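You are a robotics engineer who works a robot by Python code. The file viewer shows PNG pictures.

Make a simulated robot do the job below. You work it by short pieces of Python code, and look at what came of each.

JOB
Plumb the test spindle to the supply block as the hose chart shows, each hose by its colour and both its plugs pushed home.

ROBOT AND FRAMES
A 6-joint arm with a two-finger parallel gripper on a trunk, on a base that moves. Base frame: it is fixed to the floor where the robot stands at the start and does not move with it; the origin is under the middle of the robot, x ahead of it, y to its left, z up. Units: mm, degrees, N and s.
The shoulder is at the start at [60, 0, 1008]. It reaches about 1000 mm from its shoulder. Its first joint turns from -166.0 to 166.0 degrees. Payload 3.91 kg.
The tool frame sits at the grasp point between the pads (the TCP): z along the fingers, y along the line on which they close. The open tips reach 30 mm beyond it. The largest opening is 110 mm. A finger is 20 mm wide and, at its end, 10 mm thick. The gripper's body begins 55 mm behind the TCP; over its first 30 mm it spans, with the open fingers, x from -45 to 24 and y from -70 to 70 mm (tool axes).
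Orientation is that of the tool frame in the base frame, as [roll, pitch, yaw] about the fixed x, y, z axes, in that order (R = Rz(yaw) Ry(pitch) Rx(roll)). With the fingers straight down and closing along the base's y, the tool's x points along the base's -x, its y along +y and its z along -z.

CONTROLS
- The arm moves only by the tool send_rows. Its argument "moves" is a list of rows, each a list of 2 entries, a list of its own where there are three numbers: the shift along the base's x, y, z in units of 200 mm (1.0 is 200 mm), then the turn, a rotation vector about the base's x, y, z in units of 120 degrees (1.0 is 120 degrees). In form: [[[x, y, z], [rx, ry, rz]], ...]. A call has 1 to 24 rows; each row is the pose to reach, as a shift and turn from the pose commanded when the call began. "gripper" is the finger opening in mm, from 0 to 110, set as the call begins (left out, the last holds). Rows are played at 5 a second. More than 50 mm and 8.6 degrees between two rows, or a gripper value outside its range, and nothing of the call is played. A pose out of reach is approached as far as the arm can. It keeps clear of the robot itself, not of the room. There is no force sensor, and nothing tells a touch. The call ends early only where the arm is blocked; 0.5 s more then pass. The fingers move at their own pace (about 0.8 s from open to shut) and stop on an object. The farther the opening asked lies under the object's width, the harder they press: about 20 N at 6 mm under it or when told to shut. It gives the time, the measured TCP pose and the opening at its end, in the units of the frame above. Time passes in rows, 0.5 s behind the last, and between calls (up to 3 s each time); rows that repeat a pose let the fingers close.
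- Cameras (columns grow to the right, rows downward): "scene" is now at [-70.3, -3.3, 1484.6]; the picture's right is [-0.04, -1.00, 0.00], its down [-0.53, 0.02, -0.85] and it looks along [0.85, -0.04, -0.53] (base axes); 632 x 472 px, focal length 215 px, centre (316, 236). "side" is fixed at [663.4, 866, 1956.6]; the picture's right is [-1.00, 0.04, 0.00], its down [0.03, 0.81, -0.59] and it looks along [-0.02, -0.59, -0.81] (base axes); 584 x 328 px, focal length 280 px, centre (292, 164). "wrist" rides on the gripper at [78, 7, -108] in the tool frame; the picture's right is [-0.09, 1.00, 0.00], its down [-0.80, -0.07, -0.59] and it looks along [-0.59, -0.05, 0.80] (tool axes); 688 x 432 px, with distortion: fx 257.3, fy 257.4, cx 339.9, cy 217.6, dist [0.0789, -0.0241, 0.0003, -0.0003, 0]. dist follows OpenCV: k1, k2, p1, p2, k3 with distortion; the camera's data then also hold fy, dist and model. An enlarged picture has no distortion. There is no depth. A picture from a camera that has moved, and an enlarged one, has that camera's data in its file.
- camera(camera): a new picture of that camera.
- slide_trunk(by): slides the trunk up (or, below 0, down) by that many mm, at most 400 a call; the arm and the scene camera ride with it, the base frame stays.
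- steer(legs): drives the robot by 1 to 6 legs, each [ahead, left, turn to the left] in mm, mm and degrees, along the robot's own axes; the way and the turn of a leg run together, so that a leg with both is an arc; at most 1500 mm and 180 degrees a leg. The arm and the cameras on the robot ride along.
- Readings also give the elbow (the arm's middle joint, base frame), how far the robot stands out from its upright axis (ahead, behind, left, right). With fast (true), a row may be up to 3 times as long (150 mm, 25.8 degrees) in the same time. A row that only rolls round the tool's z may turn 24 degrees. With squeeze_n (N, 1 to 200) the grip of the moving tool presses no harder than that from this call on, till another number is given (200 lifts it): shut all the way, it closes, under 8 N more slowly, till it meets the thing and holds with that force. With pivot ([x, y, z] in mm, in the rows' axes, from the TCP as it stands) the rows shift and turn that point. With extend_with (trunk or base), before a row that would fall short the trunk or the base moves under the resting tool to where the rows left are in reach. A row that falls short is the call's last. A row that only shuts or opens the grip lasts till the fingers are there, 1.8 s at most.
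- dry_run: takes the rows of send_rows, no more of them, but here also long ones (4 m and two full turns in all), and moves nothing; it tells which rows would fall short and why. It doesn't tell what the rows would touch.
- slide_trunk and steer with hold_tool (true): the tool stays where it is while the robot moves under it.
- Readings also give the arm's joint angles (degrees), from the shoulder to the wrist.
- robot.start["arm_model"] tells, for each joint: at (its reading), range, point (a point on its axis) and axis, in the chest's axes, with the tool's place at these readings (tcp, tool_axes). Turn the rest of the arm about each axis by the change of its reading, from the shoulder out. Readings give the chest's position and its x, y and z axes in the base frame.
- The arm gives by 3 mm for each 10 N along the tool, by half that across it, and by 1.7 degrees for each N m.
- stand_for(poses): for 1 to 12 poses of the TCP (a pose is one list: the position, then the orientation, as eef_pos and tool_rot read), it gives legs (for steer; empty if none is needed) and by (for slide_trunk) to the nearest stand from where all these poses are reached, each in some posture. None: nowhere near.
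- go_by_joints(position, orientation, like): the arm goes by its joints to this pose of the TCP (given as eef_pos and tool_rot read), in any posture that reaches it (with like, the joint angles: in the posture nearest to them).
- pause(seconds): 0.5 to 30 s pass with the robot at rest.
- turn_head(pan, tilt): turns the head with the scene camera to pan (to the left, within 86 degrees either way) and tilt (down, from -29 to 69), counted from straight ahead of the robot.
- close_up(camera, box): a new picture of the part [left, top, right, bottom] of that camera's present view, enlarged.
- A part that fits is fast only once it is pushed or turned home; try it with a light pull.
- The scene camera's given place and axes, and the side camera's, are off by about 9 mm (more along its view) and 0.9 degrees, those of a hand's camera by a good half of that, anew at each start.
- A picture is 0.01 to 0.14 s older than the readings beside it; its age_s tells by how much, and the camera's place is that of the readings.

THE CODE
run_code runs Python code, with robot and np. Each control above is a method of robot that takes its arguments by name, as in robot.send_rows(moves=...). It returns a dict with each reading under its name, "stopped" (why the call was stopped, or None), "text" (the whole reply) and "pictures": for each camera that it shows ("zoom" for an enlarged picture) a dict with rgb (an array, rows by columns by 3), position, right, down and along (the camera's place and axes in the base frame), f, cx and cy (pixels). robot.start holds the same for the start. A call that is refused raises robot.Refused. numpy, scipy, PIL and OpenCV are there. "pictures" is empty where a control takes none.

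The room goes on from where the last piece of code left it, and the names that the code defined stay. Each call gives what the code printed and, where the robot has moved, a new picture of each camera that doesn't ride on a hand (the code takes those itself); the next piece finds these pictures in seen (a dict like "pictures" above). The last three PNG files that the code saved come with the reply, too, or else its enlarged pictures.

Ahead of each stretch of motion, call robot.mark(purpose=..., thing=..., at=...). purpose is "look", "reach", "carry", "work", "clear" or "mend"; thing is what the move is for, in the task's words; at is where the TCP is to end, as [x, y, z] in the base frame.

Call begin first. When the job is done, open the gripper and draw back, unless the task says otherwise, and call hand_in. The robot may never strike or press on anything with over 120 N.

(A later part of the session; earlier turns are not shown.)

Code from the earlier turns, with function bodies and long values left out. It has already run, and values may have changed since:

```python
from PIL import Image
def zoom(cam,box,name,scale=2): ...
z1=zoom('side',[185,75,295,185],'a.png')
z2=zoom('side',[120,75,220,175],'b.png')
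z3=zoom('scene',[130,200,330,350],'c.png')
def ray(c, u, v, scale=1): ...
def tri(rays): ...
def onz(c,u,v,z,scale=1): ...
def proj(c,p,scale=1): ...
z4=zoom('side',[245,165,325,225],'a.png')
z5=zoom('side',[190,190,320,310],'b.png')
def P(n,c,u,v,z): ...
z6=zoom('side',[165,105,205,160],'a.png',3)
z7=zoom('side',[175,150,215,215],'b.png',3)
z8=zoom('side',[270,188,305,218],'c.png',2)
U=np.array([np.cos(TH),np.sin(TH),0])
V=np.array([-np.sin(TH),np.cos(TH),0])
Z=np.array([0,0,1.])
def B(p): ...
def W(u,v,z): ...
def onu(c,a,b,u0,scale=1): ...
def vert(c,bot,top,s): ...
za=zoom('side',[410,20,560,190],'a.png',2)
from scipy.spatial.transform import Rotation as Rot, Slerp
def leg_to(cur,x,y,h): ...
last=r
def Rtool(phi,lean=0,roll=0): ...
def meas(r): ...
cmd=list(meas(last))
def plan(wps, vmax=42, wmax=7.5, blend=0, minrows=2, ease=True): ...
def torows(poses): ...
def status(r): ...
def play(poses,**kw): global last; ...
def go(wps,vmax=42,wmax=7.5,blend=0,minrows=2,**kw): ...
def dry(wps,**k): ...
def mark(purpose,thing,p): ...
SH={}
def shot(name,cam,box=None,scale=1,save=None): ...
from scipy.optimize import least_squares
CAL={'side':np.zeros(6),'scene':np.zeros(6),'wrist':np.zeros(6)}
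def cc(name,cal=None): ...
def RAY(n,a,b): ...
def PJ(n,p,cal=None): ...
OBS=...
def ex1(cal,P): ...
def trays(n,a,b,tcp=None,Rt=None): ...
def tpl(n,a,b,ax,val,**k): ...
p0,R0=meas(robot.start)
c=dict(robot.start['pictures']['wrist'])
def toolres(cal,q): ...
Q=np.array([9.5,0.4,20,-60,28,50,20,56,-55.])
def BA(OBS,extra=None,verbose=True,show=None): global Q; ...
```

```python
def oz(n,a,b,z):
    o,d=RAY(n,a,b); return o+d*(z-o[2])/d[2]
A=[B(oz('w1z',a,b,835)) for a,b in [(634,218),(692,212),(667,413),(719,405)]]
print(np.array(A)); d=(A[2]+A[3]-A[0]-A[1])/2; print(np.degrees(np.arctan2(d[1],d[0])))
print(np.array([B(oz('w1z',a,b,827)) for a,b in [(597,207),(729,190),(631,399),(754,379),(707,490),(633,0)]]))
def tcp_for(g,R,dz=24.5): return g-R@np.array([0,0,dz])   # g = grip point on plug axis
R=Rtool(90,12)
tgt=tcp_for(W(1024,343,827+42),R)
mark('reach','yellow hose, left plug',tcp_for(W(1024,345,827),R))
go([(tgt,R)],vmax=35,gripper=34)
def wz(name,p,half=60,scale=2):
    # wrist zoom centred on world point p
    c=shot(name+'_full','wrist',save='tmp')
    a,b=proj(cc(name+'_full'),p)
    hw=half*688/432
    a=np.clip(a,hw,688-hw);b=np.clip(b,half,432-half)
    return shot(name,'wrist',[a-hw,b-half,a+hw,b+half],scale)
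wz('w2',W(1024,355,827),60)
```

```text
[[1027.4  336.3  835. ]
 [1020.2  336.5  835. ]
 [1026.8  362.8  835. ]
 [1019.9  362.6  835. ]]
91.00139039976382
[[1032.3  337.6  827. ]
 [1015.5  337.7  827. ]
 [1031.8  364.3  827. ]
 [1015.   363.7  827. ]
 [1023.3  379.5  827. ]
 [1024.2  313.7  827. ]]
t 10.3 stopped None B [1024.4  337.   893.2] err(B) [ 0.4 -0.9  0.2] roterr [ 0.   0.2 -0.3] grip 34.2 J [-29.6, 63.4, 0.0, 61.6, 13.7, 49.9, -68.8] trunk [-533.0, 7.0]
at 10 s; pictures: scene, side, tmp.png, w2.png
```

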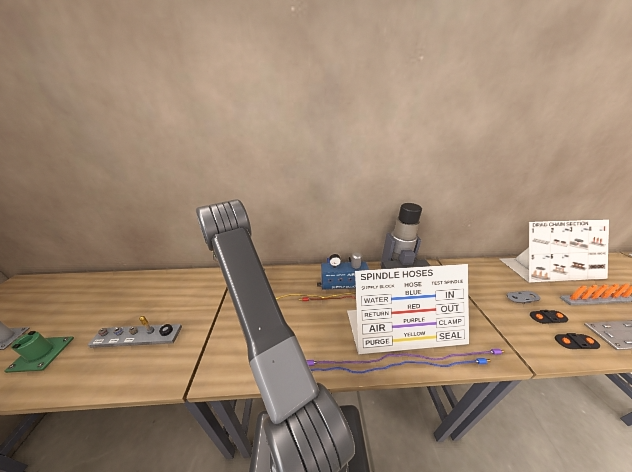

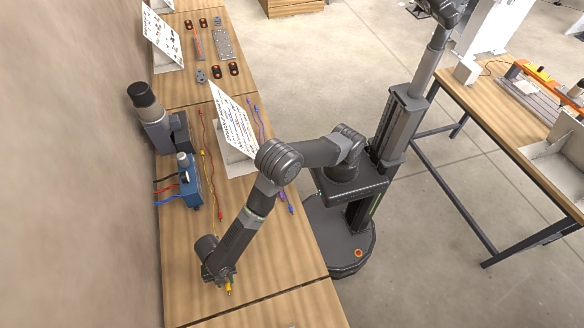

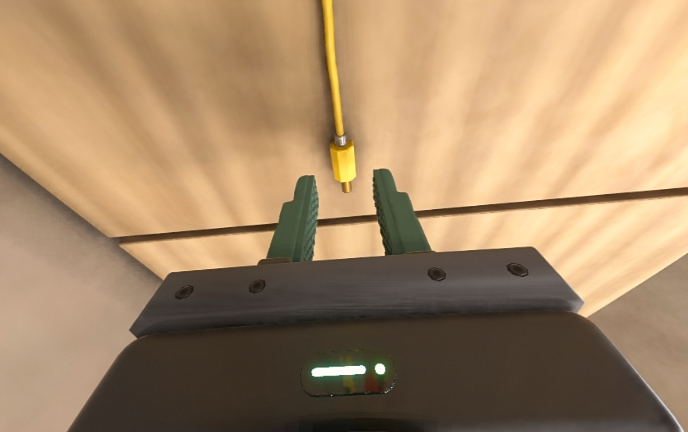

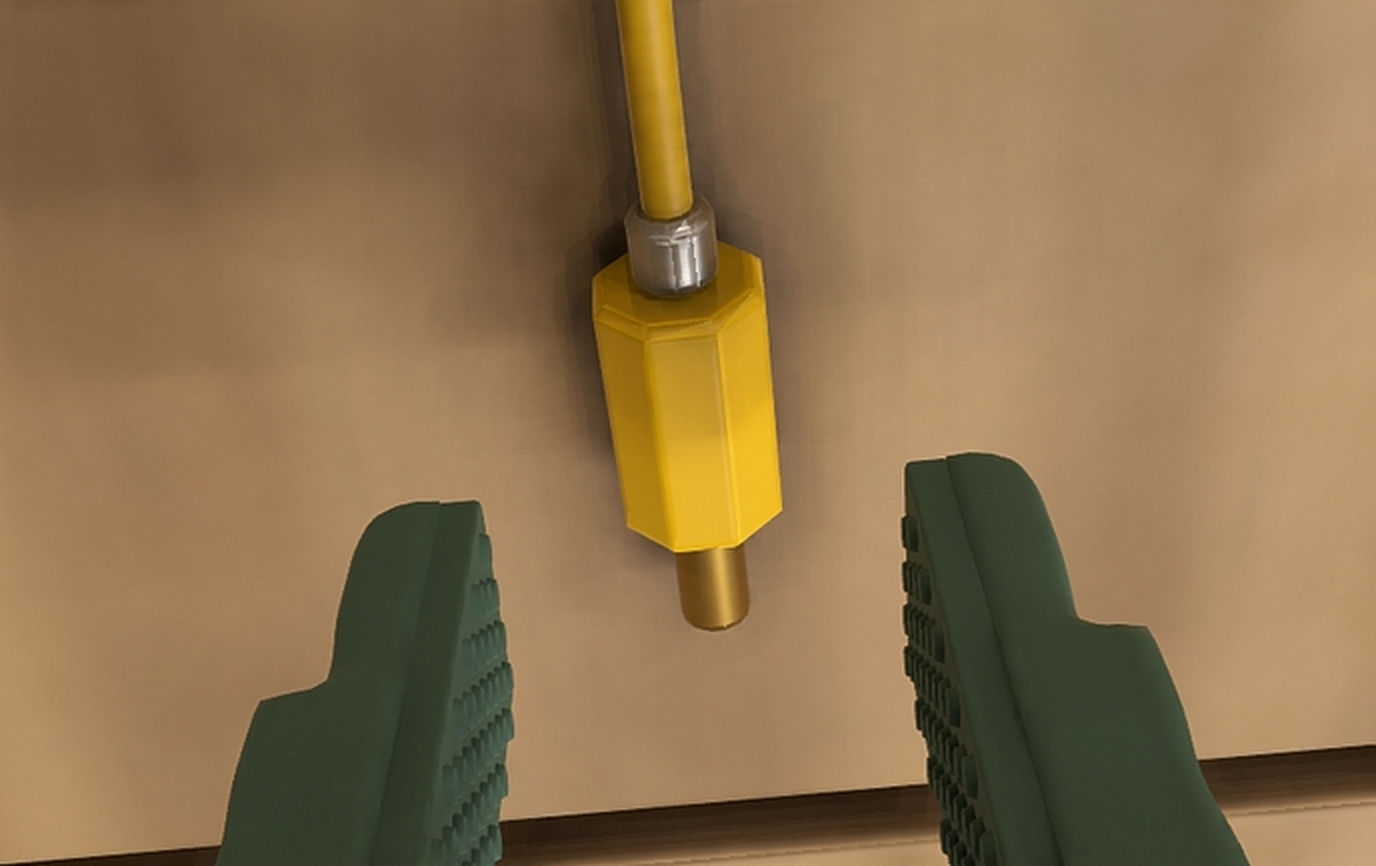

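```python
OCT={'rtl':(0,-1,1),'rtr':(0,1,1),'ftl':(1,-1,1),'ftr':(1,1,1),'rul':(0,-2,0),'rur':(0,2,0),'ful':(1,-2,0),'fur':(1,2,0),'rll':(0,-2,-1),'rlr':(0,2,-1)}
def octpt(k,a,L):
    e,s,h=OCT[k];w=a*np.tan(np.pi/8)
    y=np.sign(s)*(w if abs(s)==1 else a); z={1:a,0:w,-1:-w}[h]
    return np.array([(e-0.5)*L,y,z])   # plug frame: x to the tip, y left(as picture right), z up
def plugR(phi,pitch,roll):
    return np.column_stack([U,V,Z])@Rot.from_euler('ZYX',[phi,-pitch,roll],degrees=True).as_matrix()
o1=dict(rtl=(634,218),rtr=(692,212),ftl=(667,413),ftr=(719,405),rul=(597,207),rur=(729,190),ful=(631,399),fur=(754,379),rll=(597,184),rlr=(726,162))
o2=dict(rtl=(646,342),rtr=(717,335),ftl=(675,552),ftr=(739,546),rul=(594,319),rur=(765,300),ful=(627,526),fur=(782,511),rll=(593,279),rlr=(761,258))
def f(x):
    p=W(*x[:3]);R=plugR(x[3],0,0);res=[]
    for n,o in (('w1z',o1),('w2',o2)):
        for k,ab in o.items(): res+=list(PJ(n,p+R@octpt(k,x[4],x[5]))-ab)
    return res
s=least_squares(f,[1024,350,827,90,8,26]);print(np.round(s.x,2),np.round(s.fun))
shot('w2F','wrist',scale=2)
shot('s3','side',[190,250,250,305],2.5)
```

```text
[1023.2  345.7  834.6   91.     8.1   25.3] [ 2.  1. -1. -2.  0. -2.  0. -2.  0.  1. -0. -2. -0. -1. -0.  1.  0.  1.
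  1.  4. -1. -0.  0. -1. -1.  1.  0.  0. -1. -1.  1. -1. -0.  2.  1.  0.
 -0. -1. -0.  1.]
at 10 s; pictures: w2F.png, s3.png
```

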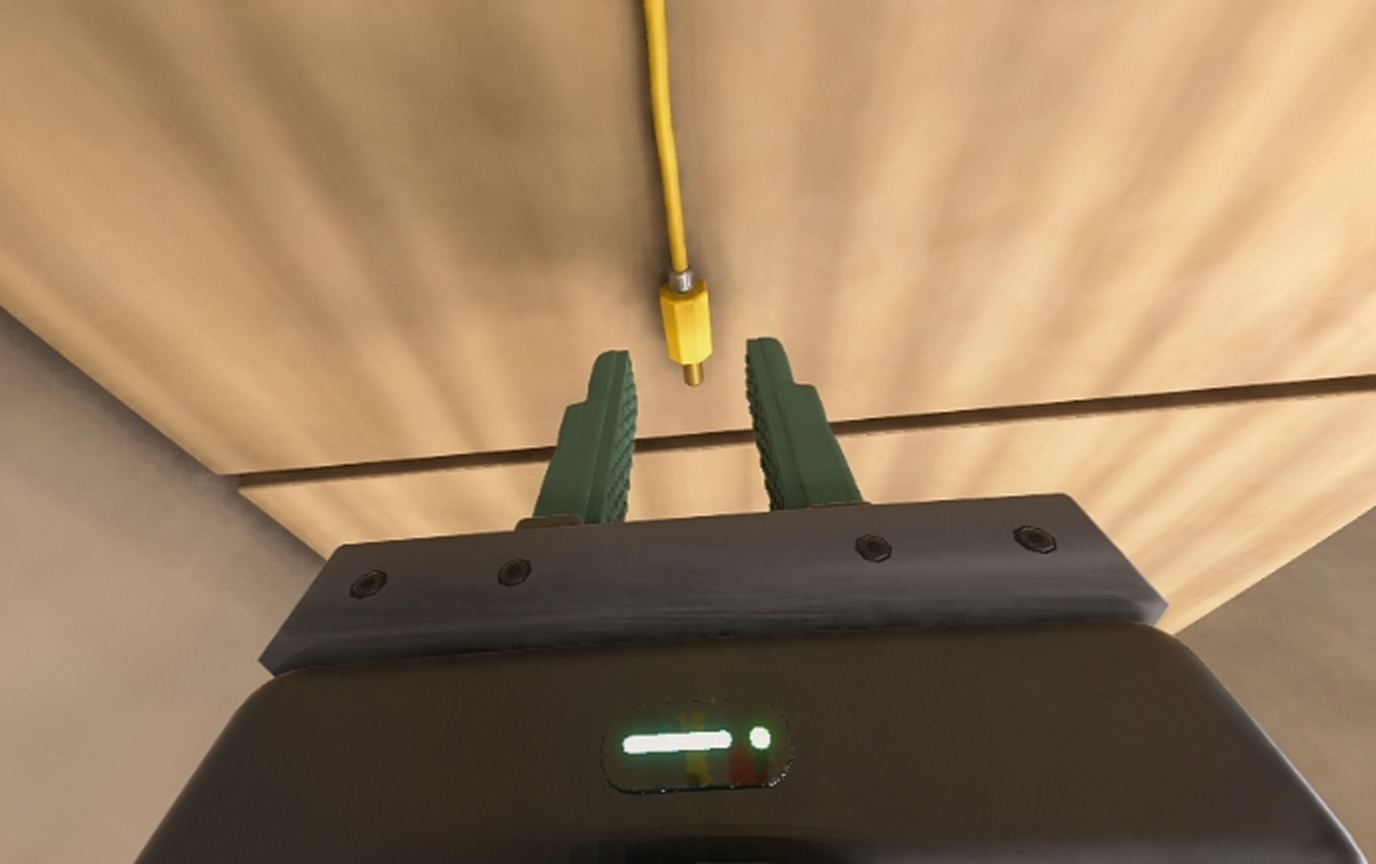

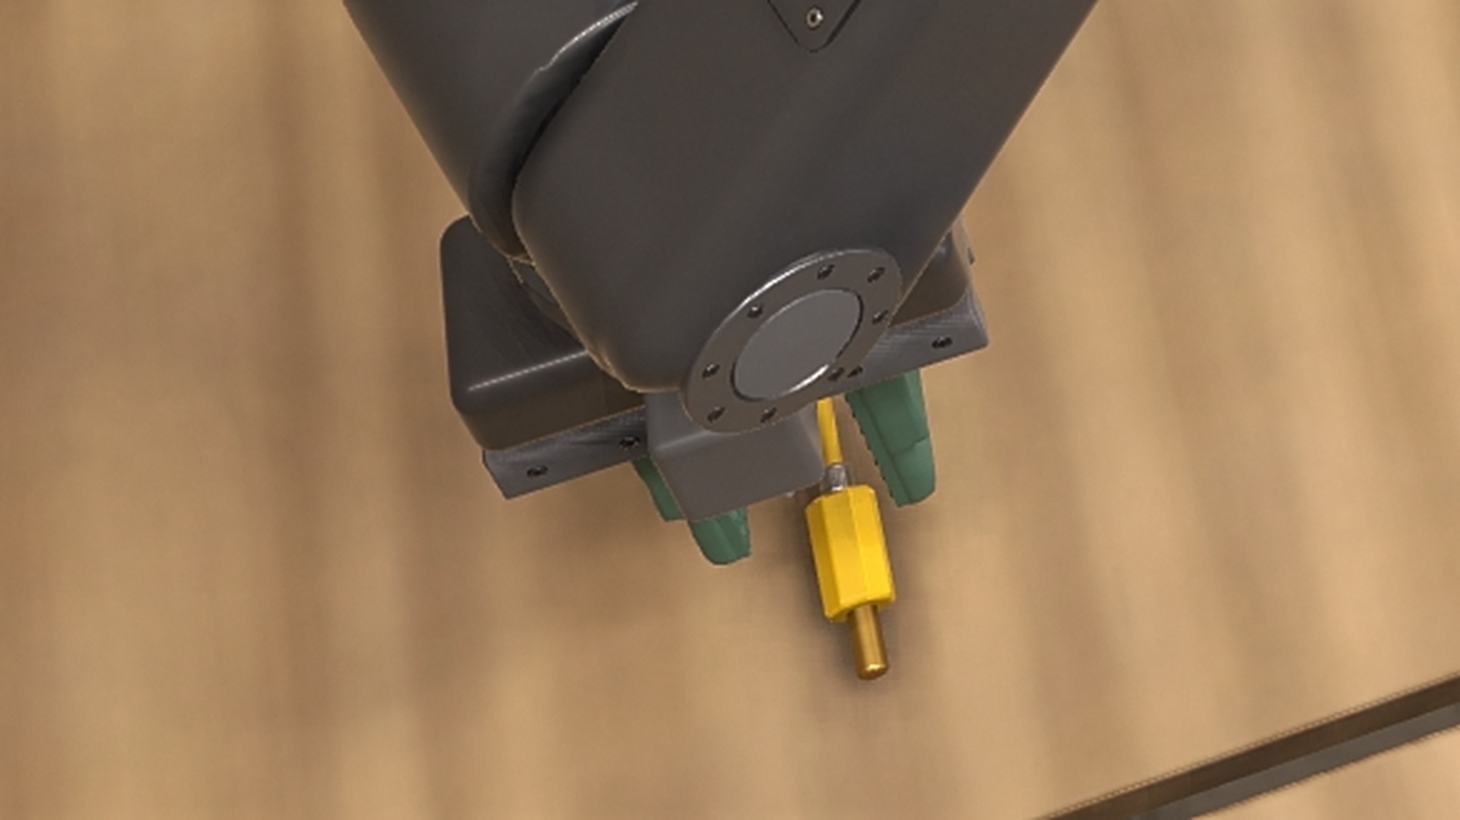

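```python
for k in o1: OBS['y_'+k]=[('w1z',)+o1[k],('w2',)+o2[k]]
OBS['yL']=[('h1_yl',473,467),('z5',437,529),('s2_grip',857,694),('s3',849,552)]
OBS['yLtip']=[('h1_yl',392,470),('s2_grip',870,770),('s3',873,671)]
OBS['tFL']=[('z5',986,464),('z3',150,685)]
OBS['tBL']=[('w1',330,400),('w2F',218,473),('h1_yl',441,87)]
OBS['tBL2']=[('w1',342,412),('w2F',239,489),('h1_yl',416,88)]
_toolres=toolres
def toolres(cal,q):
    L=_toolres(cal,q)
    tipx,tdy,sx,sz,sy1,sy2,rx,ry,rz=q
    def add(n,pt,a,b,sig):
        c=SH[n];C=cc(n,cal);p=c['tcp']+c['Rt']@np.array(pt)
        mmpp=np.linalg.norm(p-C['position'])/(C['f']*c['scale'])
        L.extend((proj(C,p,c['scale'])-[a,b])*mmpp/sig)
    h=17.1+tdy
    add('w2',(tipx,-h,30),478,501,.3);add('w2',(tipx,h,30),906,463,.3)
    add('s3',(-tipx,-h,30),750,555,1.);add('s3',(-tipx,h,30),899,507,1.)
    add('s3',(-sx,-sy2,sz),537,470,.8);add('s3',(-sx,-sy1,sz),629,441,.8);add('s3',(-sx,sy2,sz),941,342,.8)
    return L
def ex2(cal,P):
    t=[P[k][2] for k in ['suBFL','tFL','tFR','tBL','tBL2']]; pl=[P[k][2] for k in ['yL','pR','bR','rL','bL','pL']]
    c=np.mean([P['y_'+k] for k in ['rul','rur','ful','fur']],axis=0)-3.35*Z
    return [(a-np.mean(pl)+8)/2.5 for a in t]+[(a-np.mean(pl))/1.0 for a in pl]+list((c-P['yL'])/0.7)
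PT=BA(OBS,ex2)
def fitplug(obs,x0,fix=None):
    # x: u,v,z,phi,pitch,roll ; a,L fixed
    def f(x):
        p=W(*x[:3]);R=plugR(*x[3:6]);res=[]
        for n,o in obs:
            for k,ab in o.items(): res+=list(PJ(n,p+R@octpt(k,PA,PL))-ab)
        if fix: res+=[(x[i]-v)*w for i,(v,w) in fix.items()]
        return res
    s=least_squares(f,x0);return s.x,np.sqrt(np.mean(s.fun**2))
def f(x):
    p=W(*x[:3]);R=plugR(x[3],0,0);res=[]
    for n,o in (('w1z',o1),('w2',o2)):
        for k,ab in o.items(): res+=list(PJ(n,p+R@octpt(k,x[4],x[5]))-ab)
    return res
s=least_squares(f,[1024,350,827,90,8,26]);print(np.round(s.x,2).tolist())
```

```text
cost 29.534220629706663 {'side': [2.56, -2.84, 1.61, -0.35, 0.03, -0.18], 'scene': [3.49, -6.34, 2.37, -0.23, 0.47, 0.21], 'wrist': [-2.94, 1.13, -3.69, -0.11, 0.07, 0.52]} [  9.    0.8  22.  -62.4  25.4  46.4  21.5  54.9 -53.9]
toolres [-0.9 -0.7  0.7 -0.7  0.7  1.5 -1.4  1.8 -0.6 -0.1  0.   0.7  0.8  0.3
  0.6 -0.3  0.6  0.4  0.5  0.1  0.  -0.6  0.6  0.2  0.  -1.1 -0.7 -0.8
  0.2 -0.4  0.1 -0.3  0.3 -0.3  0.3 -0.6 -0.7  0.1 -0.8  0.8  0.5  0.6
 -1.9 -0.5 -2.9 -0.4  0.3  0.  -0.7  0.3 -0.3  1.2 -0.   1.   0.4  0.8]
WATER [1064.1  -71.2  881.5] [[-0.0, 0.0], [-0.0, -0.0]]
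RETURN [1064.4 -119.1  881.3] [[-0.0, 0.0], [-0.0, -0.0]]
AIR [1064.7 -167.1  881.5] [[-1.0, 1.0], [-1.0, -1.0]]
suTFL [1065.7  -34.9  931. ] [[-0.0, 0.0], [-0.0, -0.0]]
suBFL [1066.5  -34.8  823. ] [[0.0, 0.0], [-0.0, 0.0]]
suTBL [1131.7  -34.3  931. ] [[1.0, -1.0], [1.0, 1.0]]
knobtop [1099.8 -193.4 1001.5] [[0.0, -1.0], [0.0, 1.0]]
gauge [1086.7  -93.3  976.2] [[-0.0, 1.0], [-0.0, -1.0]]
bolt [1099.4  -21.3  828.3] [[0.0, -0.0], [0.0, 0.0]]
chTL [ 895.4 -133.1 1087.5] [[-0.0, 0.0], [-0.0, -0.0]]
chTR [ 908.7 -551.6 1087.9] [[-0.0, 1.0], [-0.0, -1.0]]
chBL [ 745.9 -140.   824.8] [[-0.0, 0.0], [-0.0, -0.0]]
chBR [ 759.6 -560.   827.1] [[-1.0, 1.0], [-1.0, -1.0]]
chbackL [ 936.  -132.5  825.9] [[-0.0, 0.0], [-0.0, -0.0]]
spTBL [1132.4 -334.7  930.9] [[-0.0, 0.0], [-0.0, -0.0]]
brTFL [1099.  -425.   985.2] [[-1.0, 2.0], [-1.0, -1.0]]
yL [1023.7  348.9  830.6] [[-1.0, -2.0], [-0.0, 1.0], [-1.0, 0.0], [1.0, -2.0]]
yLtip [1023.4  378.4  830.8] [[1.0, -1.0], [1.0, 2.0], [0.0, -1.0]]
pR [ 725.5 -639.6  830.2] [[-0.0, -0.0], [0.0, -1.0]]
bR [ 696.2 -562.3  830.3] [[0.0, -0.0], [0.0, 1.0]]
rL [1003.9   46.3  830.5] [[1.0, -0.0], [0.0, 1.0]]
bL [700.3 112.8 830.3] [[0.0, 0.0], [0.0, -0.0]]
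pL [722.8  36.3 830.3] [[0.0, 0.0], [1.0, -1.0]]
bLtip [700.3 142.1 830.3] [[0.0, 0.0], [1.0, -1.0]]
tFL [645.6 420.6 819.9] [[-1.0, -2.0], [-3.0, -0.0]]
tFR [ 648.6 -710.4  822. ] [[2.0, 2.0], [1.0, -1.0]]
sptop [1192.4 -441.4 1192.3] [[1.0, -2.0], [0.0, 2.0]]
y_rtl [1027.2  335.2  840.5] [[3.0, -0.0], [-3.0, 0.0]]
y_rtr [1020.5  335.9  839.6] [[1.0, -0.0], [-1.0, 0.0]]
y_ftl [1026.9  361.8  839.2] [[2.0, -0.0], [-2.0, 0.0]]
y_ftr [1020.2  361.4  839.7] [[1.0, -0.0], [-1.0, 0.0]]
y_rul [1032.   335.8  834.9] [[2.0, 1.0], [-2.0, -1.0]]
y_rur [1015.8  336.5  833.6] [[2.0, 1.0], [-2.0, -1.0]]
y_ful [1031.8  362.4  833.5] [[1.0, 1.0], [-1.0, -1.0]]
y_fur [1015.4  360.9  835.2] [[1.0, 1.0], [-1.0, -1.0]]
y_rll [1032.   335.2  829.3] [[1.0, -0.0], [-1.0, 0.0]]
y_rlr [1015.8  334.5  829.8] [[1.0, -0.0], [-2.0, 0.0]]
tBL [1257.6  420.9  821.3] [[-0.0, -0.0], [0.0, 1.0], [1.0, 0.0]]
tBL2 [1255.2  431.5  822.6] [[0.0, 1.0], [-1.0, -0.0], [0.0, 1.0]]
[1023.67, 348.27, 831.95, 90.75, 8.13, 25.6]
at 10 s; pictures: none, as the robot has not moved
```

```python
PA,PL=8.05,25.6
R=Rtool(90.8,12)
tg=tcp_for(W(1023.7,345.0,831.5),R,24.8)
mark('reach','yellow hose, left plug',tg)
go([(tg,R)],vmax=18)
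wz('w3',W(1024,352,831),60)
```

```text
t 11.5 stopped None B [1023.   338.9  856.4] err(B) [-0.8 -1.   0.6] roterr [-0.3 -0.1 -0. ] grip 34.2 J [-29.9, 67.0, 0.0, 60.9, 14.0, 47.0, -70.2] trunk [-533.0, 7.0]
at 12 s; pictures: scene, side, tmp.png, w3.png
```

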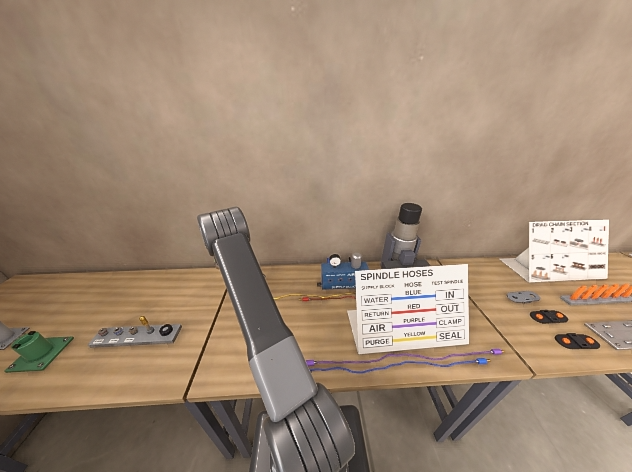

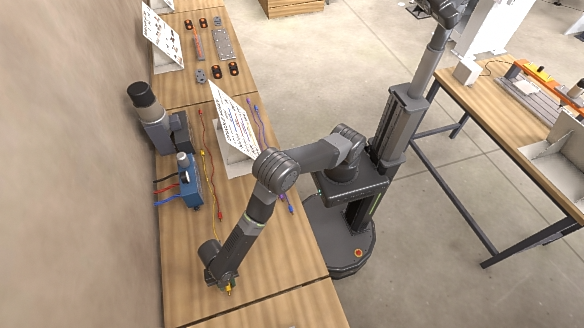

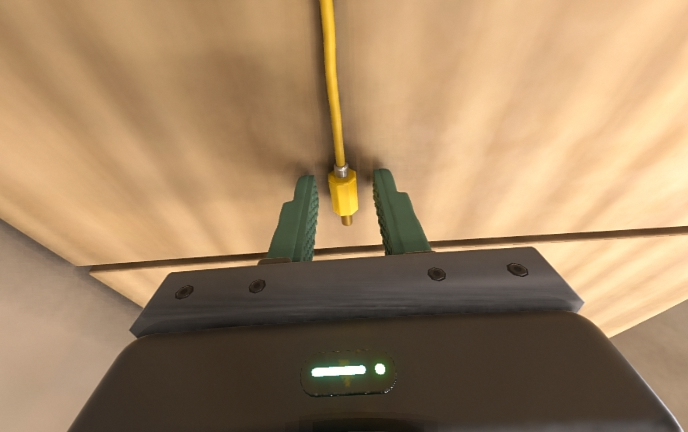

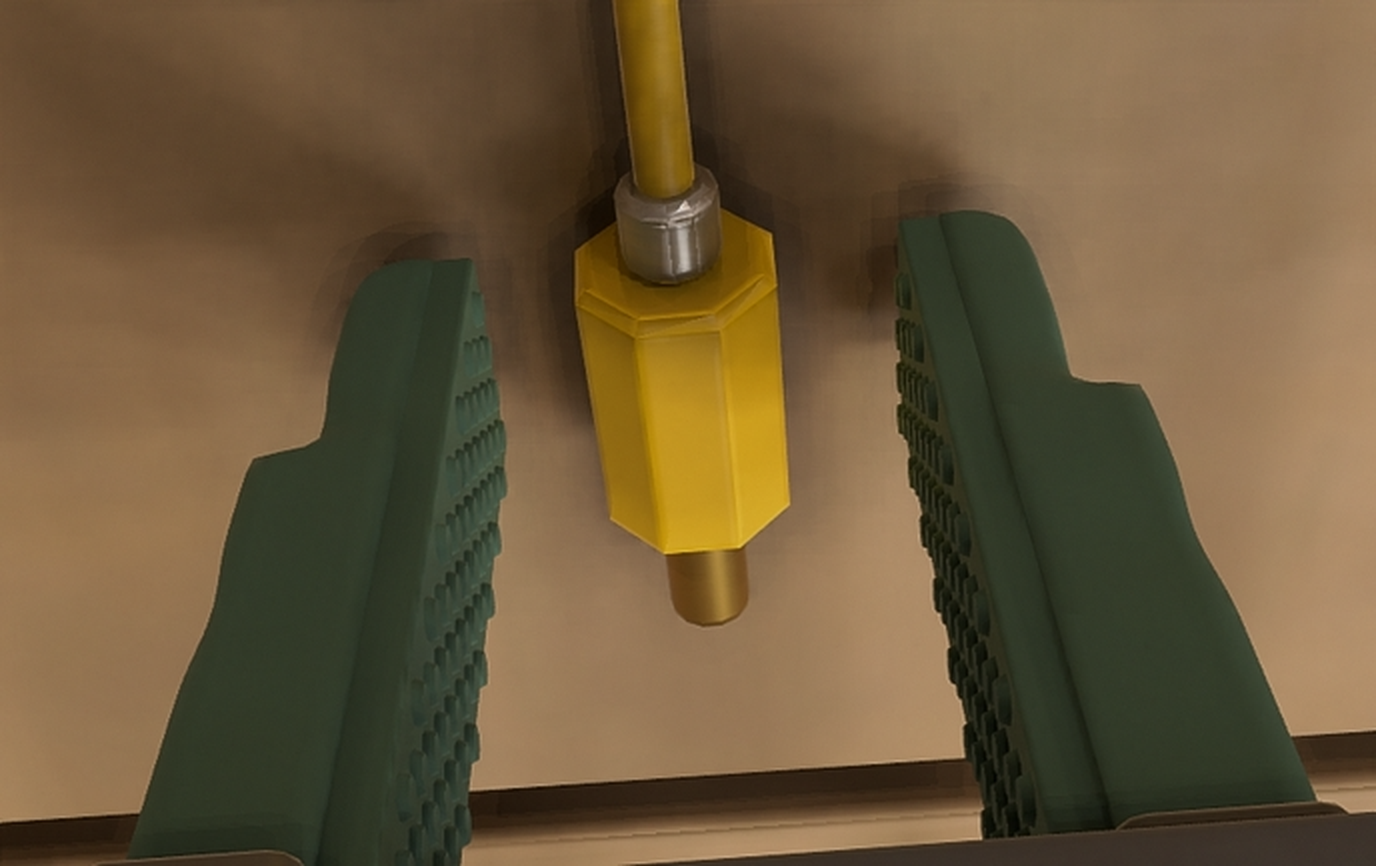

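```python
o3=dict(rtl=(637,338),rtr=(720,331),ftl=(664,554),ftr=(741,548),rul=(576,306),rur=(777,290),ful=(611,520),fur=(790,503),rll=(575,252),rlr=(772,234))
def f(x):
    p=W(*x[:3]);R=plugR(x[3],0,0);res=[]
    for n,o in (('w1z',o1),('w2',o2),('w3',o3)):
        for k,ab in o.items(): res+=list(PJ(n,p+R@octpt(k,x[4],x[5]))-ab)
    return res
s=least_squares(f,[1024,350,827,90,8,26]);print(np.round(s.x,2).tolist(),np.sqrt(np.mean(s.fun**2)))
x,e=fitplug([('w3',o3)],[1024,350,831,90,0,0]);print(x,e)
print('in tool',SH['w3']['Rt'].T@(W(*x[:3])-SH['w3']['tcp']))
```

```text
[1023.88, 351.62, 825.96, 90.76, 8.41, 26.33] 4.396729239953025
[1023.8  346.8  830.5   90.7   -0.8   -0.3] 1.0569417561954073
in tool [-2.6 -0.8 26.9]
at 12 s; pictures: none, as the robot has not moved
```

```python
p=cmd[0]-2.0*Z
play([(p,cmd[1])]*5,gripper=0)
wz('w4',W(1024,352,831),60)
shot('s4','side',[150,130,250,305],2.5)
```

```text
t 12.6 stopped None B [1023.   337.5  854.2] err(B) [-0.8 -2.3  0.4] roterr [-0.3 -0.1 -0. ] grip 15.8 J [-29.9, 67.3, 0.0, 60.7, 14.0, 47.0, -70.3] trunk [-533.0, 7.0]
at 13 s; pictures: scene, side, tmp.png, w4.png, s4.png
```

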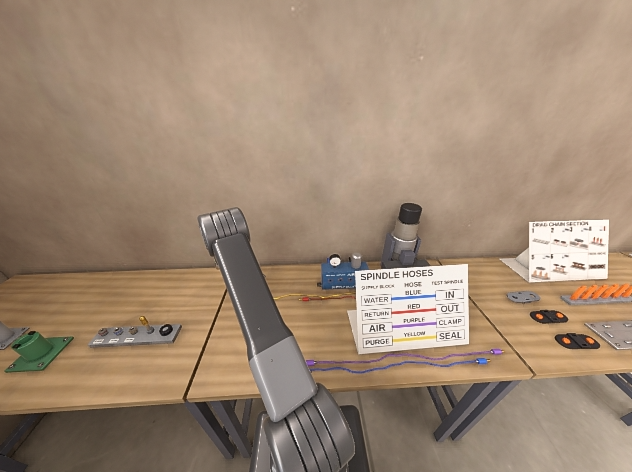

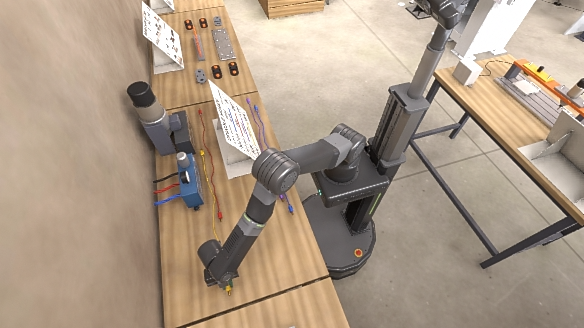

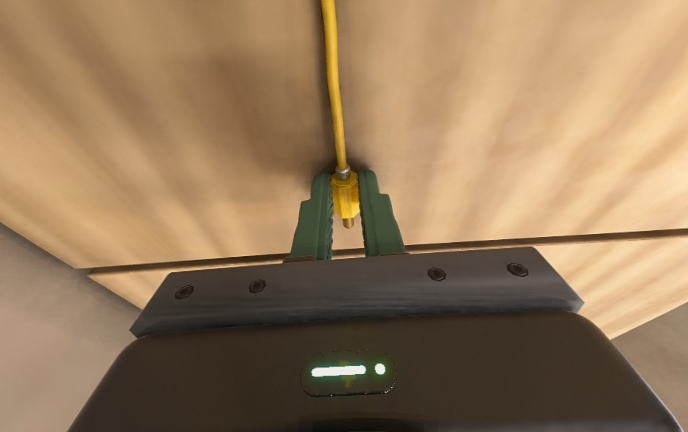

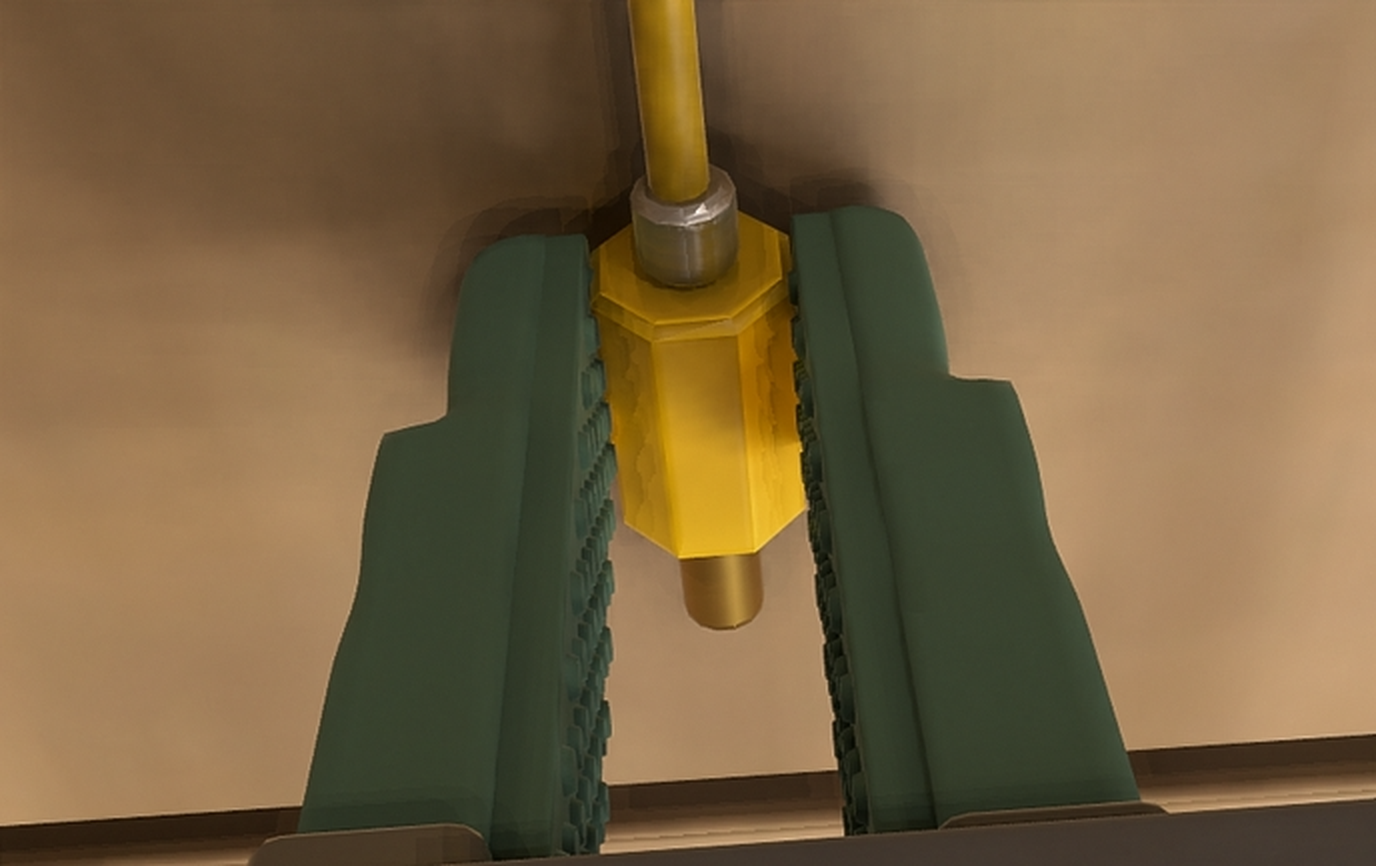

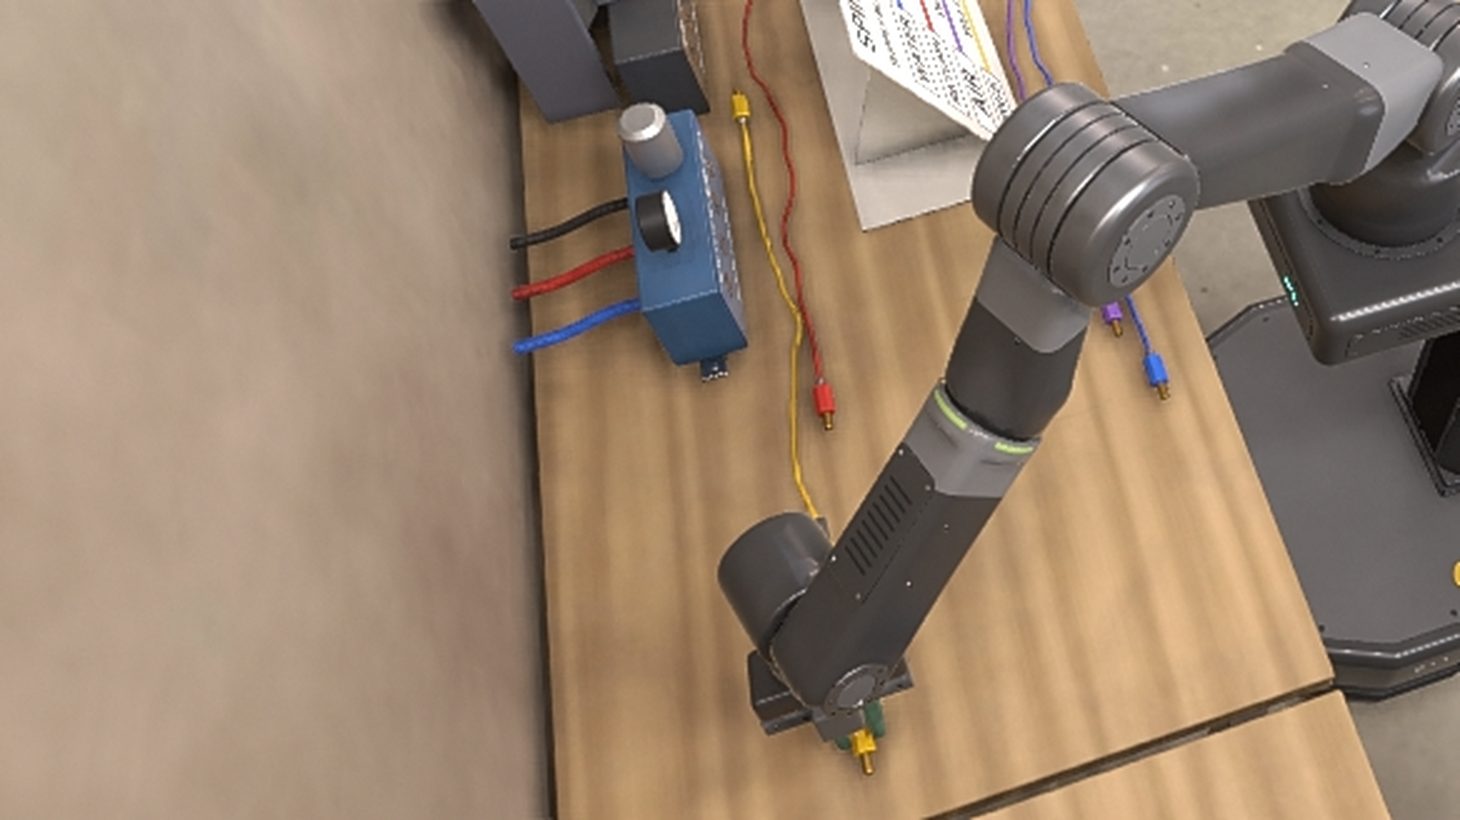

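```python
print('yR',B(oz('z6',1184,858,831)))
for a in [(1068,872)]: print('spBFL',B(oz('z6',*a,823)))
print('suTFR',B(oz('z7',828,52,931)),'spTFL',B(oz('z6',955,633,931)),'spTFR',B(oz('z6',880,95,931)))
print([B(oz('z6',*a,881.4)) for a in [(1001,648),(982,526),(964,408),(947,294)]],B(oz('z7',889,234,881.4)))
mark('carry','yellow hose, left plug to PURGE',tcp_for(W(1046,-215,881.4),Rtool(0,12),26))
p=cmd[0]
go([(p+W(0,6,22),cmd[1]),(p+W(0,32,55),cmd[1])],vmax=22,blend=0.6)
shot('s5','side',[170,115,240,185],2.5)
wz('w5',cmd[0]+cmd[1]@np.array([-5,0,26]),60)
```

```text
yR [1033.9 -324.9  831. ]
spBFL [1067.3 -336.8  823. ]
suTFR [1065.6 -250.1  931. ] spTFL [1068.  -334.1  931. ] spTFR [1067.5 -550.1  931. ]
[array([1065.8, -372.1,  881.4]), array([1066. , -420.1,  881.4]), array([1066.1, -468.1,  881.4]), array([1066.1, -516.3,  881.4])] [1064.8 -215.1  881.4]
t 14.0 stopped None B [1023.7  370.2  908.2] err(B) [-0.1 -1.7 -0.6] roterr [-0.4 -0.1 -0. ] grip 15.8 J [-32.5, 63.3, 0.0, 58.5, 12.5, 52.5, -65.7] trunk [-533.0, 7.0]
at 14 s; pictures: scene, side, s5.png, tmp.png, w5.png
```

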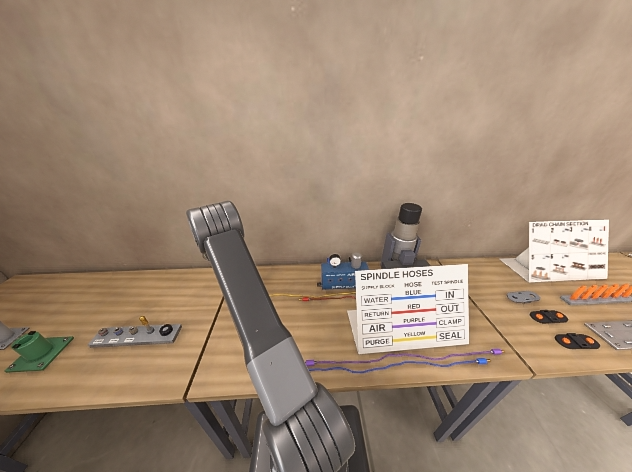

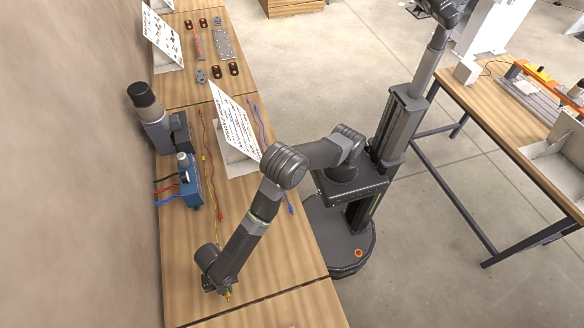

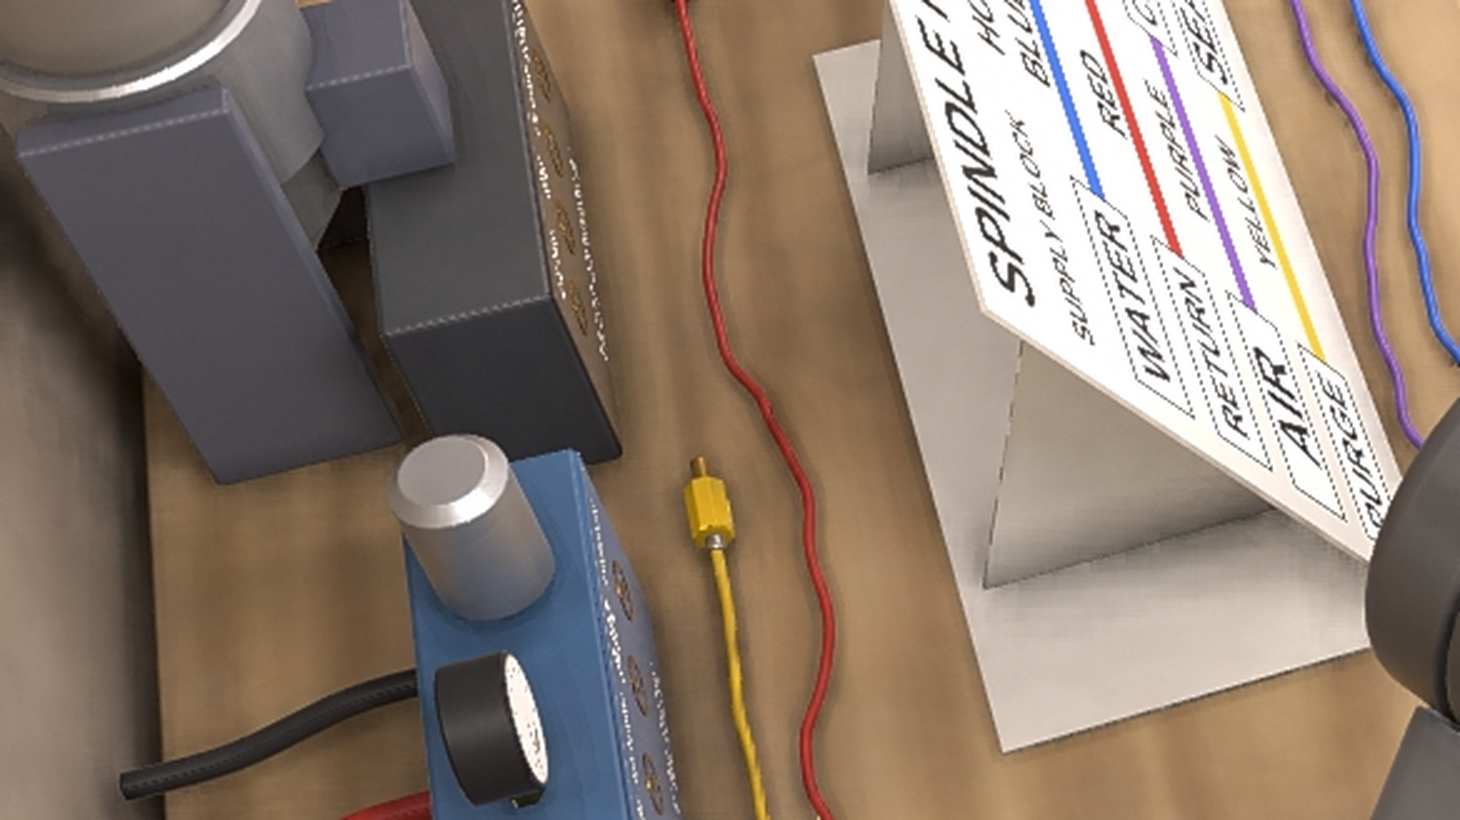

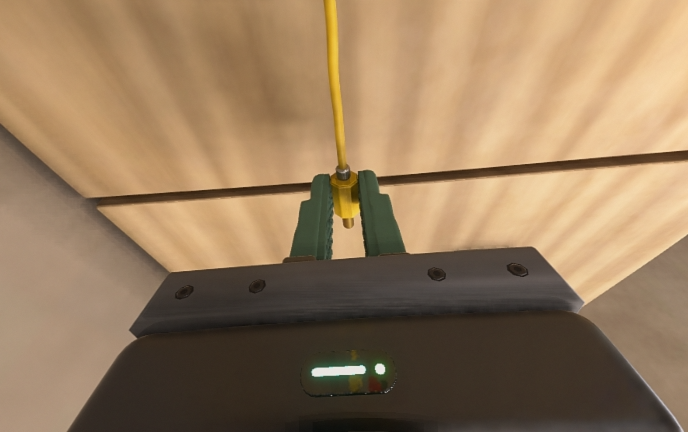

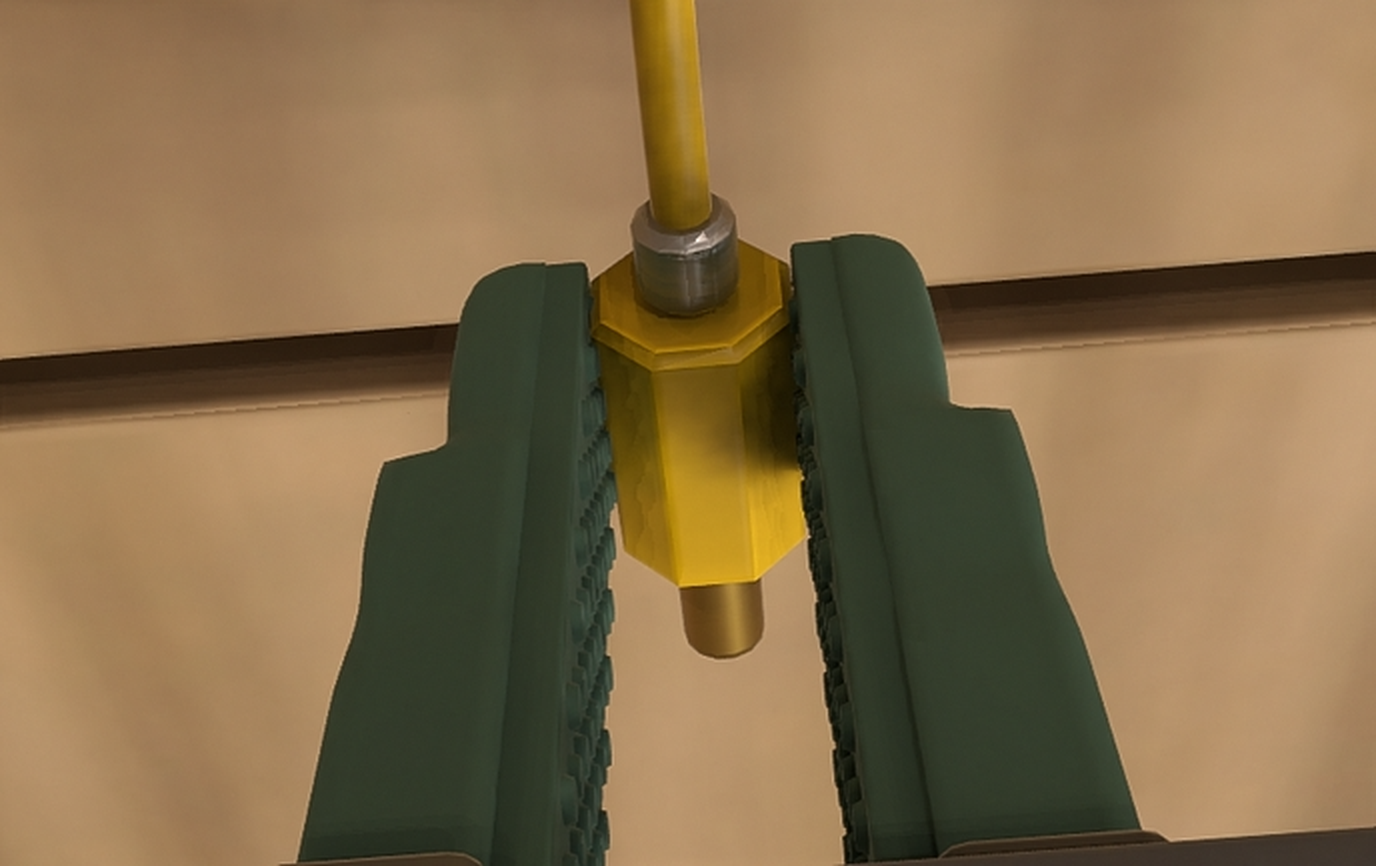

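```python
print('yR',B(oz('s5',709,508,831)))
g=B(oz('s5',986,587,826));print('gusset foot',g)
def ov(n,a,b,v0):
    o,d=RAY(n,a,b);return o+d*(v0-o@V)/(d@V)
def ou(n,a,b,u0):
    o,d=RAY(n,a,b);return o+d*(u0-o@U)/(d@U)
print('gusset up',B(ov('s5',1021,341,g[1])),'gusset2',B(oz('s5',869,174,826)))
AM=robot.start['arm_model'];JI=[0,1,3,4,5,6]
def fk(q,chest,ax):
    # q: 7 joint angles; returns list of (R,t) per link in base frame, tcp, Rtool
    Rc=np.array(ax).T;T=[];R=np.eye(3);t=np.zeros(3)
    for j in JI:
        a=np.array(AM['axis'][j]);a=a/np.linalg.norm(a);p=np.array(AM['point'][j])
        Rj=Rot.from_rotvec(a*np.radians(q[j]-AM['at'][j])).as_matrix()
        t=t+R@(p-Rj@p);R=R@Rj
        T.append((Rc@R,Rc@t+np.array(chest)))
    return T,T[-1][0]@np.array(AM['tcp'])+T[-1][1],T[-1][0]@np.array(AM['tool_axes']).T
def ik(p,R,q0,chest,ax):
    def f(x):
        q=np.zeros(7);q[JI]=x;_,tp,Rt=fk(q,chest,ax)
        return np.concatenate([tp-p,200*Rot.from_matrix(Rt@R.T).as_rotvec()])
    s=least_squares(f,np.array(q0)[JI]);q=np.zeros(7);q[JI]=s.x;return q,np.linalg.norm(s.fun)
T,tp,Rt=fk(last['joint angles'],last['chest position'],last['chest axes']);print(tp,last['eef_pos'])
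# chart as sampled points
TL,TR,BL,BR=[PT[k] for k in ('chTL','chTR','chBL','chBR')]
CH=np.array([(BL*(1-a)+BR*a)*(1-b)+(TL*(1-a)+TR*a)*b for a in np.linspace(0,1,60) for b in np.linspace(0,1,45)])
gus=[]
for v0,du in ((g[1],0),(-480,9)):
    foot=W(g[0]+du,v0,826);top=W(868+du,v0,1035);fr=W(750+du,v0,826)
    gus+=[foot*a+top*b+fr*(1-a-b) for a in np.linspace(0,1,25) for b in np.linspace(0,1,25) if a+b<=1.0001]
CH=np.vstack([CH,gus])
def boxpts(u0,u1,v0,v1,z0,z1,s=5):
    us,vs,zs=[np.linspace(a,b,int(abs(b-a)/s)+2) for a,b in ((u0,u1),(v0,v1),(z0,z1))]
    return np.array([W(u,v,z) for u in us for v in vs for z in zs if u in(u0,u1) or v in (v0,v1) or z==z1])
BLK=np.vstack([boxpts(1065,1131,-251,-35,823,931),boxpts(1066,1133,-551,-334,823,931),boxpts(1098,1140,-465,-423,931,986),boxpts(1086,1108,-117,-70,940,1000),
  [W(1099.8+21.5*np.cos(a),-193.4+21.5*np.sin(a),z) for a in np.linspace(0,6.28,30) for z in np.linspace(931,1001,15)],
  [W(1192+52*np.cos(a),-441+52*np.sin(a),z) for a in np.linspace(0,6.28,40) for z in np.linspace(931,1192,25)]])
def boxd(P,lo,hi):
    d=np.maximum(np.array(lo)-P,P-np.array(hi));return (np.linalg.norm(np.maximum(d,0),axis=1)+np.minimum(d.max(axis=1),0)).min()
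camR=np.array([[-0.09,1,0],[-0.8,-0.07,-0.59],[-0.59,-0.05,0.8]])
j4=np.array(AM['point'][4]);j5=np.array(AM['point'][5]);j3=np.array(AM['point'][3]);lat=np.array(AM['axis'][5])
def clear(p,R,q=None,st=None,w=17):
    st=st or last
    q,e=ik(p,R,st['joint angles'] if q is None else q,st['chest position'],st['chest axes'])
    T,_,_=fk(q,st['chest position'],st['chest axes']);out={}
    for nm,P in (('chart',CH),('blk',BLK)):
        Pt=(P-p)@R
        d={'rail':boxd(Pt,(-24,-57,-105),(24,57,-54)),'box':boxd(Pt,(-45,-18,-97),(-20,18,-61)),'fing':boxd(Pt,(-10,-w/2-15,-55),(10,w/2+15,30)),
           'cam':boxd((Pt-np.array([79,9,-112]))@camR.T,(-22,-22,-25),(22,22,3)),'flange':boxd(Pt,(-36,-36,-240),(36,36,-100))}
        R4,t4=T[3];sp=[]
        for a in np.linspace(0,1,10):
            for l in ((0,30,55) if a>0.95 else ((55,) if a>0.6 else (0,25,50))): sp.append(R4@(j4+(j5-j4)*a+lat*l)+t4)
        R3,t3=T[2]
        sp+=[R3@(j3+(j4-j3)*a)+t3 for a in (0,.5)]
        d['fore']=min(np.linalg.norm(P-s,axis=1).min() for s in sp)-38
        k=min(d,key=d.get);out[nm]=(k,round(float(d[k]),1))
    return q,round(float(e),1),out
def check(poses,st=None,every=1,w=17):
    q=None;worst={}
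    for i,(p,R) in enumerate(poses):
        if i%every and i!=len(poses)-1: continue
        q,e,o=clear(p,R,q,st,w)
        if e>1: print('unreachable',i,e)
        for k,v in o.items():
            if k not in worst or v[1]<worst[k][1]: worst[k]=v+(i,)
    print(len(poses),'rows; worst',worst,'end',o,'J',q)
GP=np.array([1.0,0,25.5])
def G(u,v,z,phi=0,lean=12,roll=0):
    R=Rtool(phi,lean,roll);return (W(u,v,z)-R@GP,R)
wpA=[G(985,250,960,45,8),G(1000,-20,950,0,6),G(1018,-140,915,0,7),G(1019,-205,895,0,10)]
check(plan(wpA,vmax=36,blend=1.2))
for u in (1026,1046): print(clear(*G(u,-215,881.4)))
```

```text
yR [1033.7 -288.7  831. ]
gusset foot [ 928.5 -215.   826. ]
gusset up [ 887.1 -215.   973. ] gusset2 [ 938.3 -465.7  826. ]
[883.8 634.4 908. ] [884.2, 634.9, 908.2]
21 rows; worst {'chart': ('cam', 10.2, 20), 'blk': ('box', 27.3, 18)} end {'chart': ('cam', 10.2), 'blk': ('box', 29.2)} J [ 18.6  57.1   0.   71.8   5.   41.7 -22.4]
(array([ 19.6,  58.8,   0. ,  70.7,   6.6,  39.2, -24.6]), 0.0, {'chart': ('cam', 8.7), 'blk': ('box', 25.4)})
(array([ 18.9,  60.5,   0. ,  66.9,   6.1,  41.3, -23.4]), 0.0, {'chart': ('cam', 27.3), 'blk': ('box', 5.6)})
at 14 s; pictures: none, as the robot has not moved
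```

```python
o5=dict(rtl=(652,372),rtr=(738,364),ftl=(678,587),ftr=(756,580),rul=(592,337),ful=(624,550),fur=(806,535),rll=(593,282),rlr=(789,266))
def inhand(n,o,x0=None):
    c=SH[n];C=cc(n)
    def f(x):
        R=Rot.from_euler('YZX',x[3:6],degrees=True).as_matrix()@np.diag([-1,1,-1.]);res=[]
        for k,ab in o.items(): res+=list(proj(C,c['tcp']+c['Rt']@(x[:3]+R@octpt(k,PA,PL)),c['scale'])-ab)
        return res+[x[4]*2,x[5]*1]
    s=least_squares(f,[-3,0,25,-12,0,0]);x=s.x
    R=Rot.from_euler('YZX',x[3:6],degrees=True).as_matrix()@np.diag([-1,1,-1.])
    print('centre',np.round(x[:3],2).tolist(),'angles',np.round(x[3:],2).tolist(),'axis',np.round(R[:,0],3).tolist(),'rms',round(np.sqrt(np.mean(s.fun**2)),2))
    return x[:3],R
PA,PL=8.0,25.6
pc,Rp=inhand('w5',o5)
wpA=[G(985,250,960,45,8),G(1000,-20,950,0,5),G(1020,-130,915,0,5),G(1024,-214,890,0,8)]
ps=plan(wpA,vmax=36,blend=1.2);check(ps)
```

```text
centre [-4.47, 1.39, 24.4] angles [12.73, 0.19, -0.15] axis [-0.975, -0.003, 0.22] rms 0.87
22 rows; worst {'chart': ('cam', 16.5, 17), 'blk': ('box', 20.6, 19)} end {'chart': ('cam', 19.7), 'blk': ('box', 20.9)} J [ 19.   58.9   0.   68.6   3.9  45.  -21.9]
at 14 s; pictures: none, as the robot has not moved
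```

```python
r=robot.camera(camera='wrist');print(r.keys());print(r['text'])
for n in ['w0','w1','w1f','w2','w3','w4','w5']:
    c=SH[n];Rc=np.column_stack([c['right'],c['down'],c['along']])
    print(n,np.round(c['Rt'].T@(c['position']-c['tcp']),2).tolist(),np.round(Rot.from_matrix(c['Rt'].T@Rc).as_rotvec(degrees=True),2).tolist(),c['position'].tolist())
print(r['pictures']['wrist']['position'])
```

```text
dict_keys(['stopped', 'text', 'taken', 'pictures'])
taken
w0 [79.1, 6.9, -107.8] [-27.56, -30.17, 91.56] [64.1, 325.1, 1369.9]
w1 [78.55, 6.37, -107.23] [-27.8, -30.29, 91.38] [908.9, 498.2, 1080.2]
w1f [78.55, 6.37, -107.23] [-27.8, -30.29, 91.38] [908.9, 498.2, 1080.2]
w2 [78.57, 7.41, -108.58] [-27.57, -30.19, 91.5] [913.7, 505.5, 983.1]
w3 [79.02, 6.76, -107.88] [-27.58, -30.22, 91.59] [913.8, 507.5, 946.0]
w4 [77.33, 7.09, -107.83] [-27.57, -30.17, 91.57] [913.3, 507.7, 944.1]
w5 [77.64, 7.88, -108.03] [-27.65, -30.22, 91.53] [904.4, 538.9, 998.4]
[904.4 538.9 998.4]
at 14 s; pictures: none, as the robot has not moved
```

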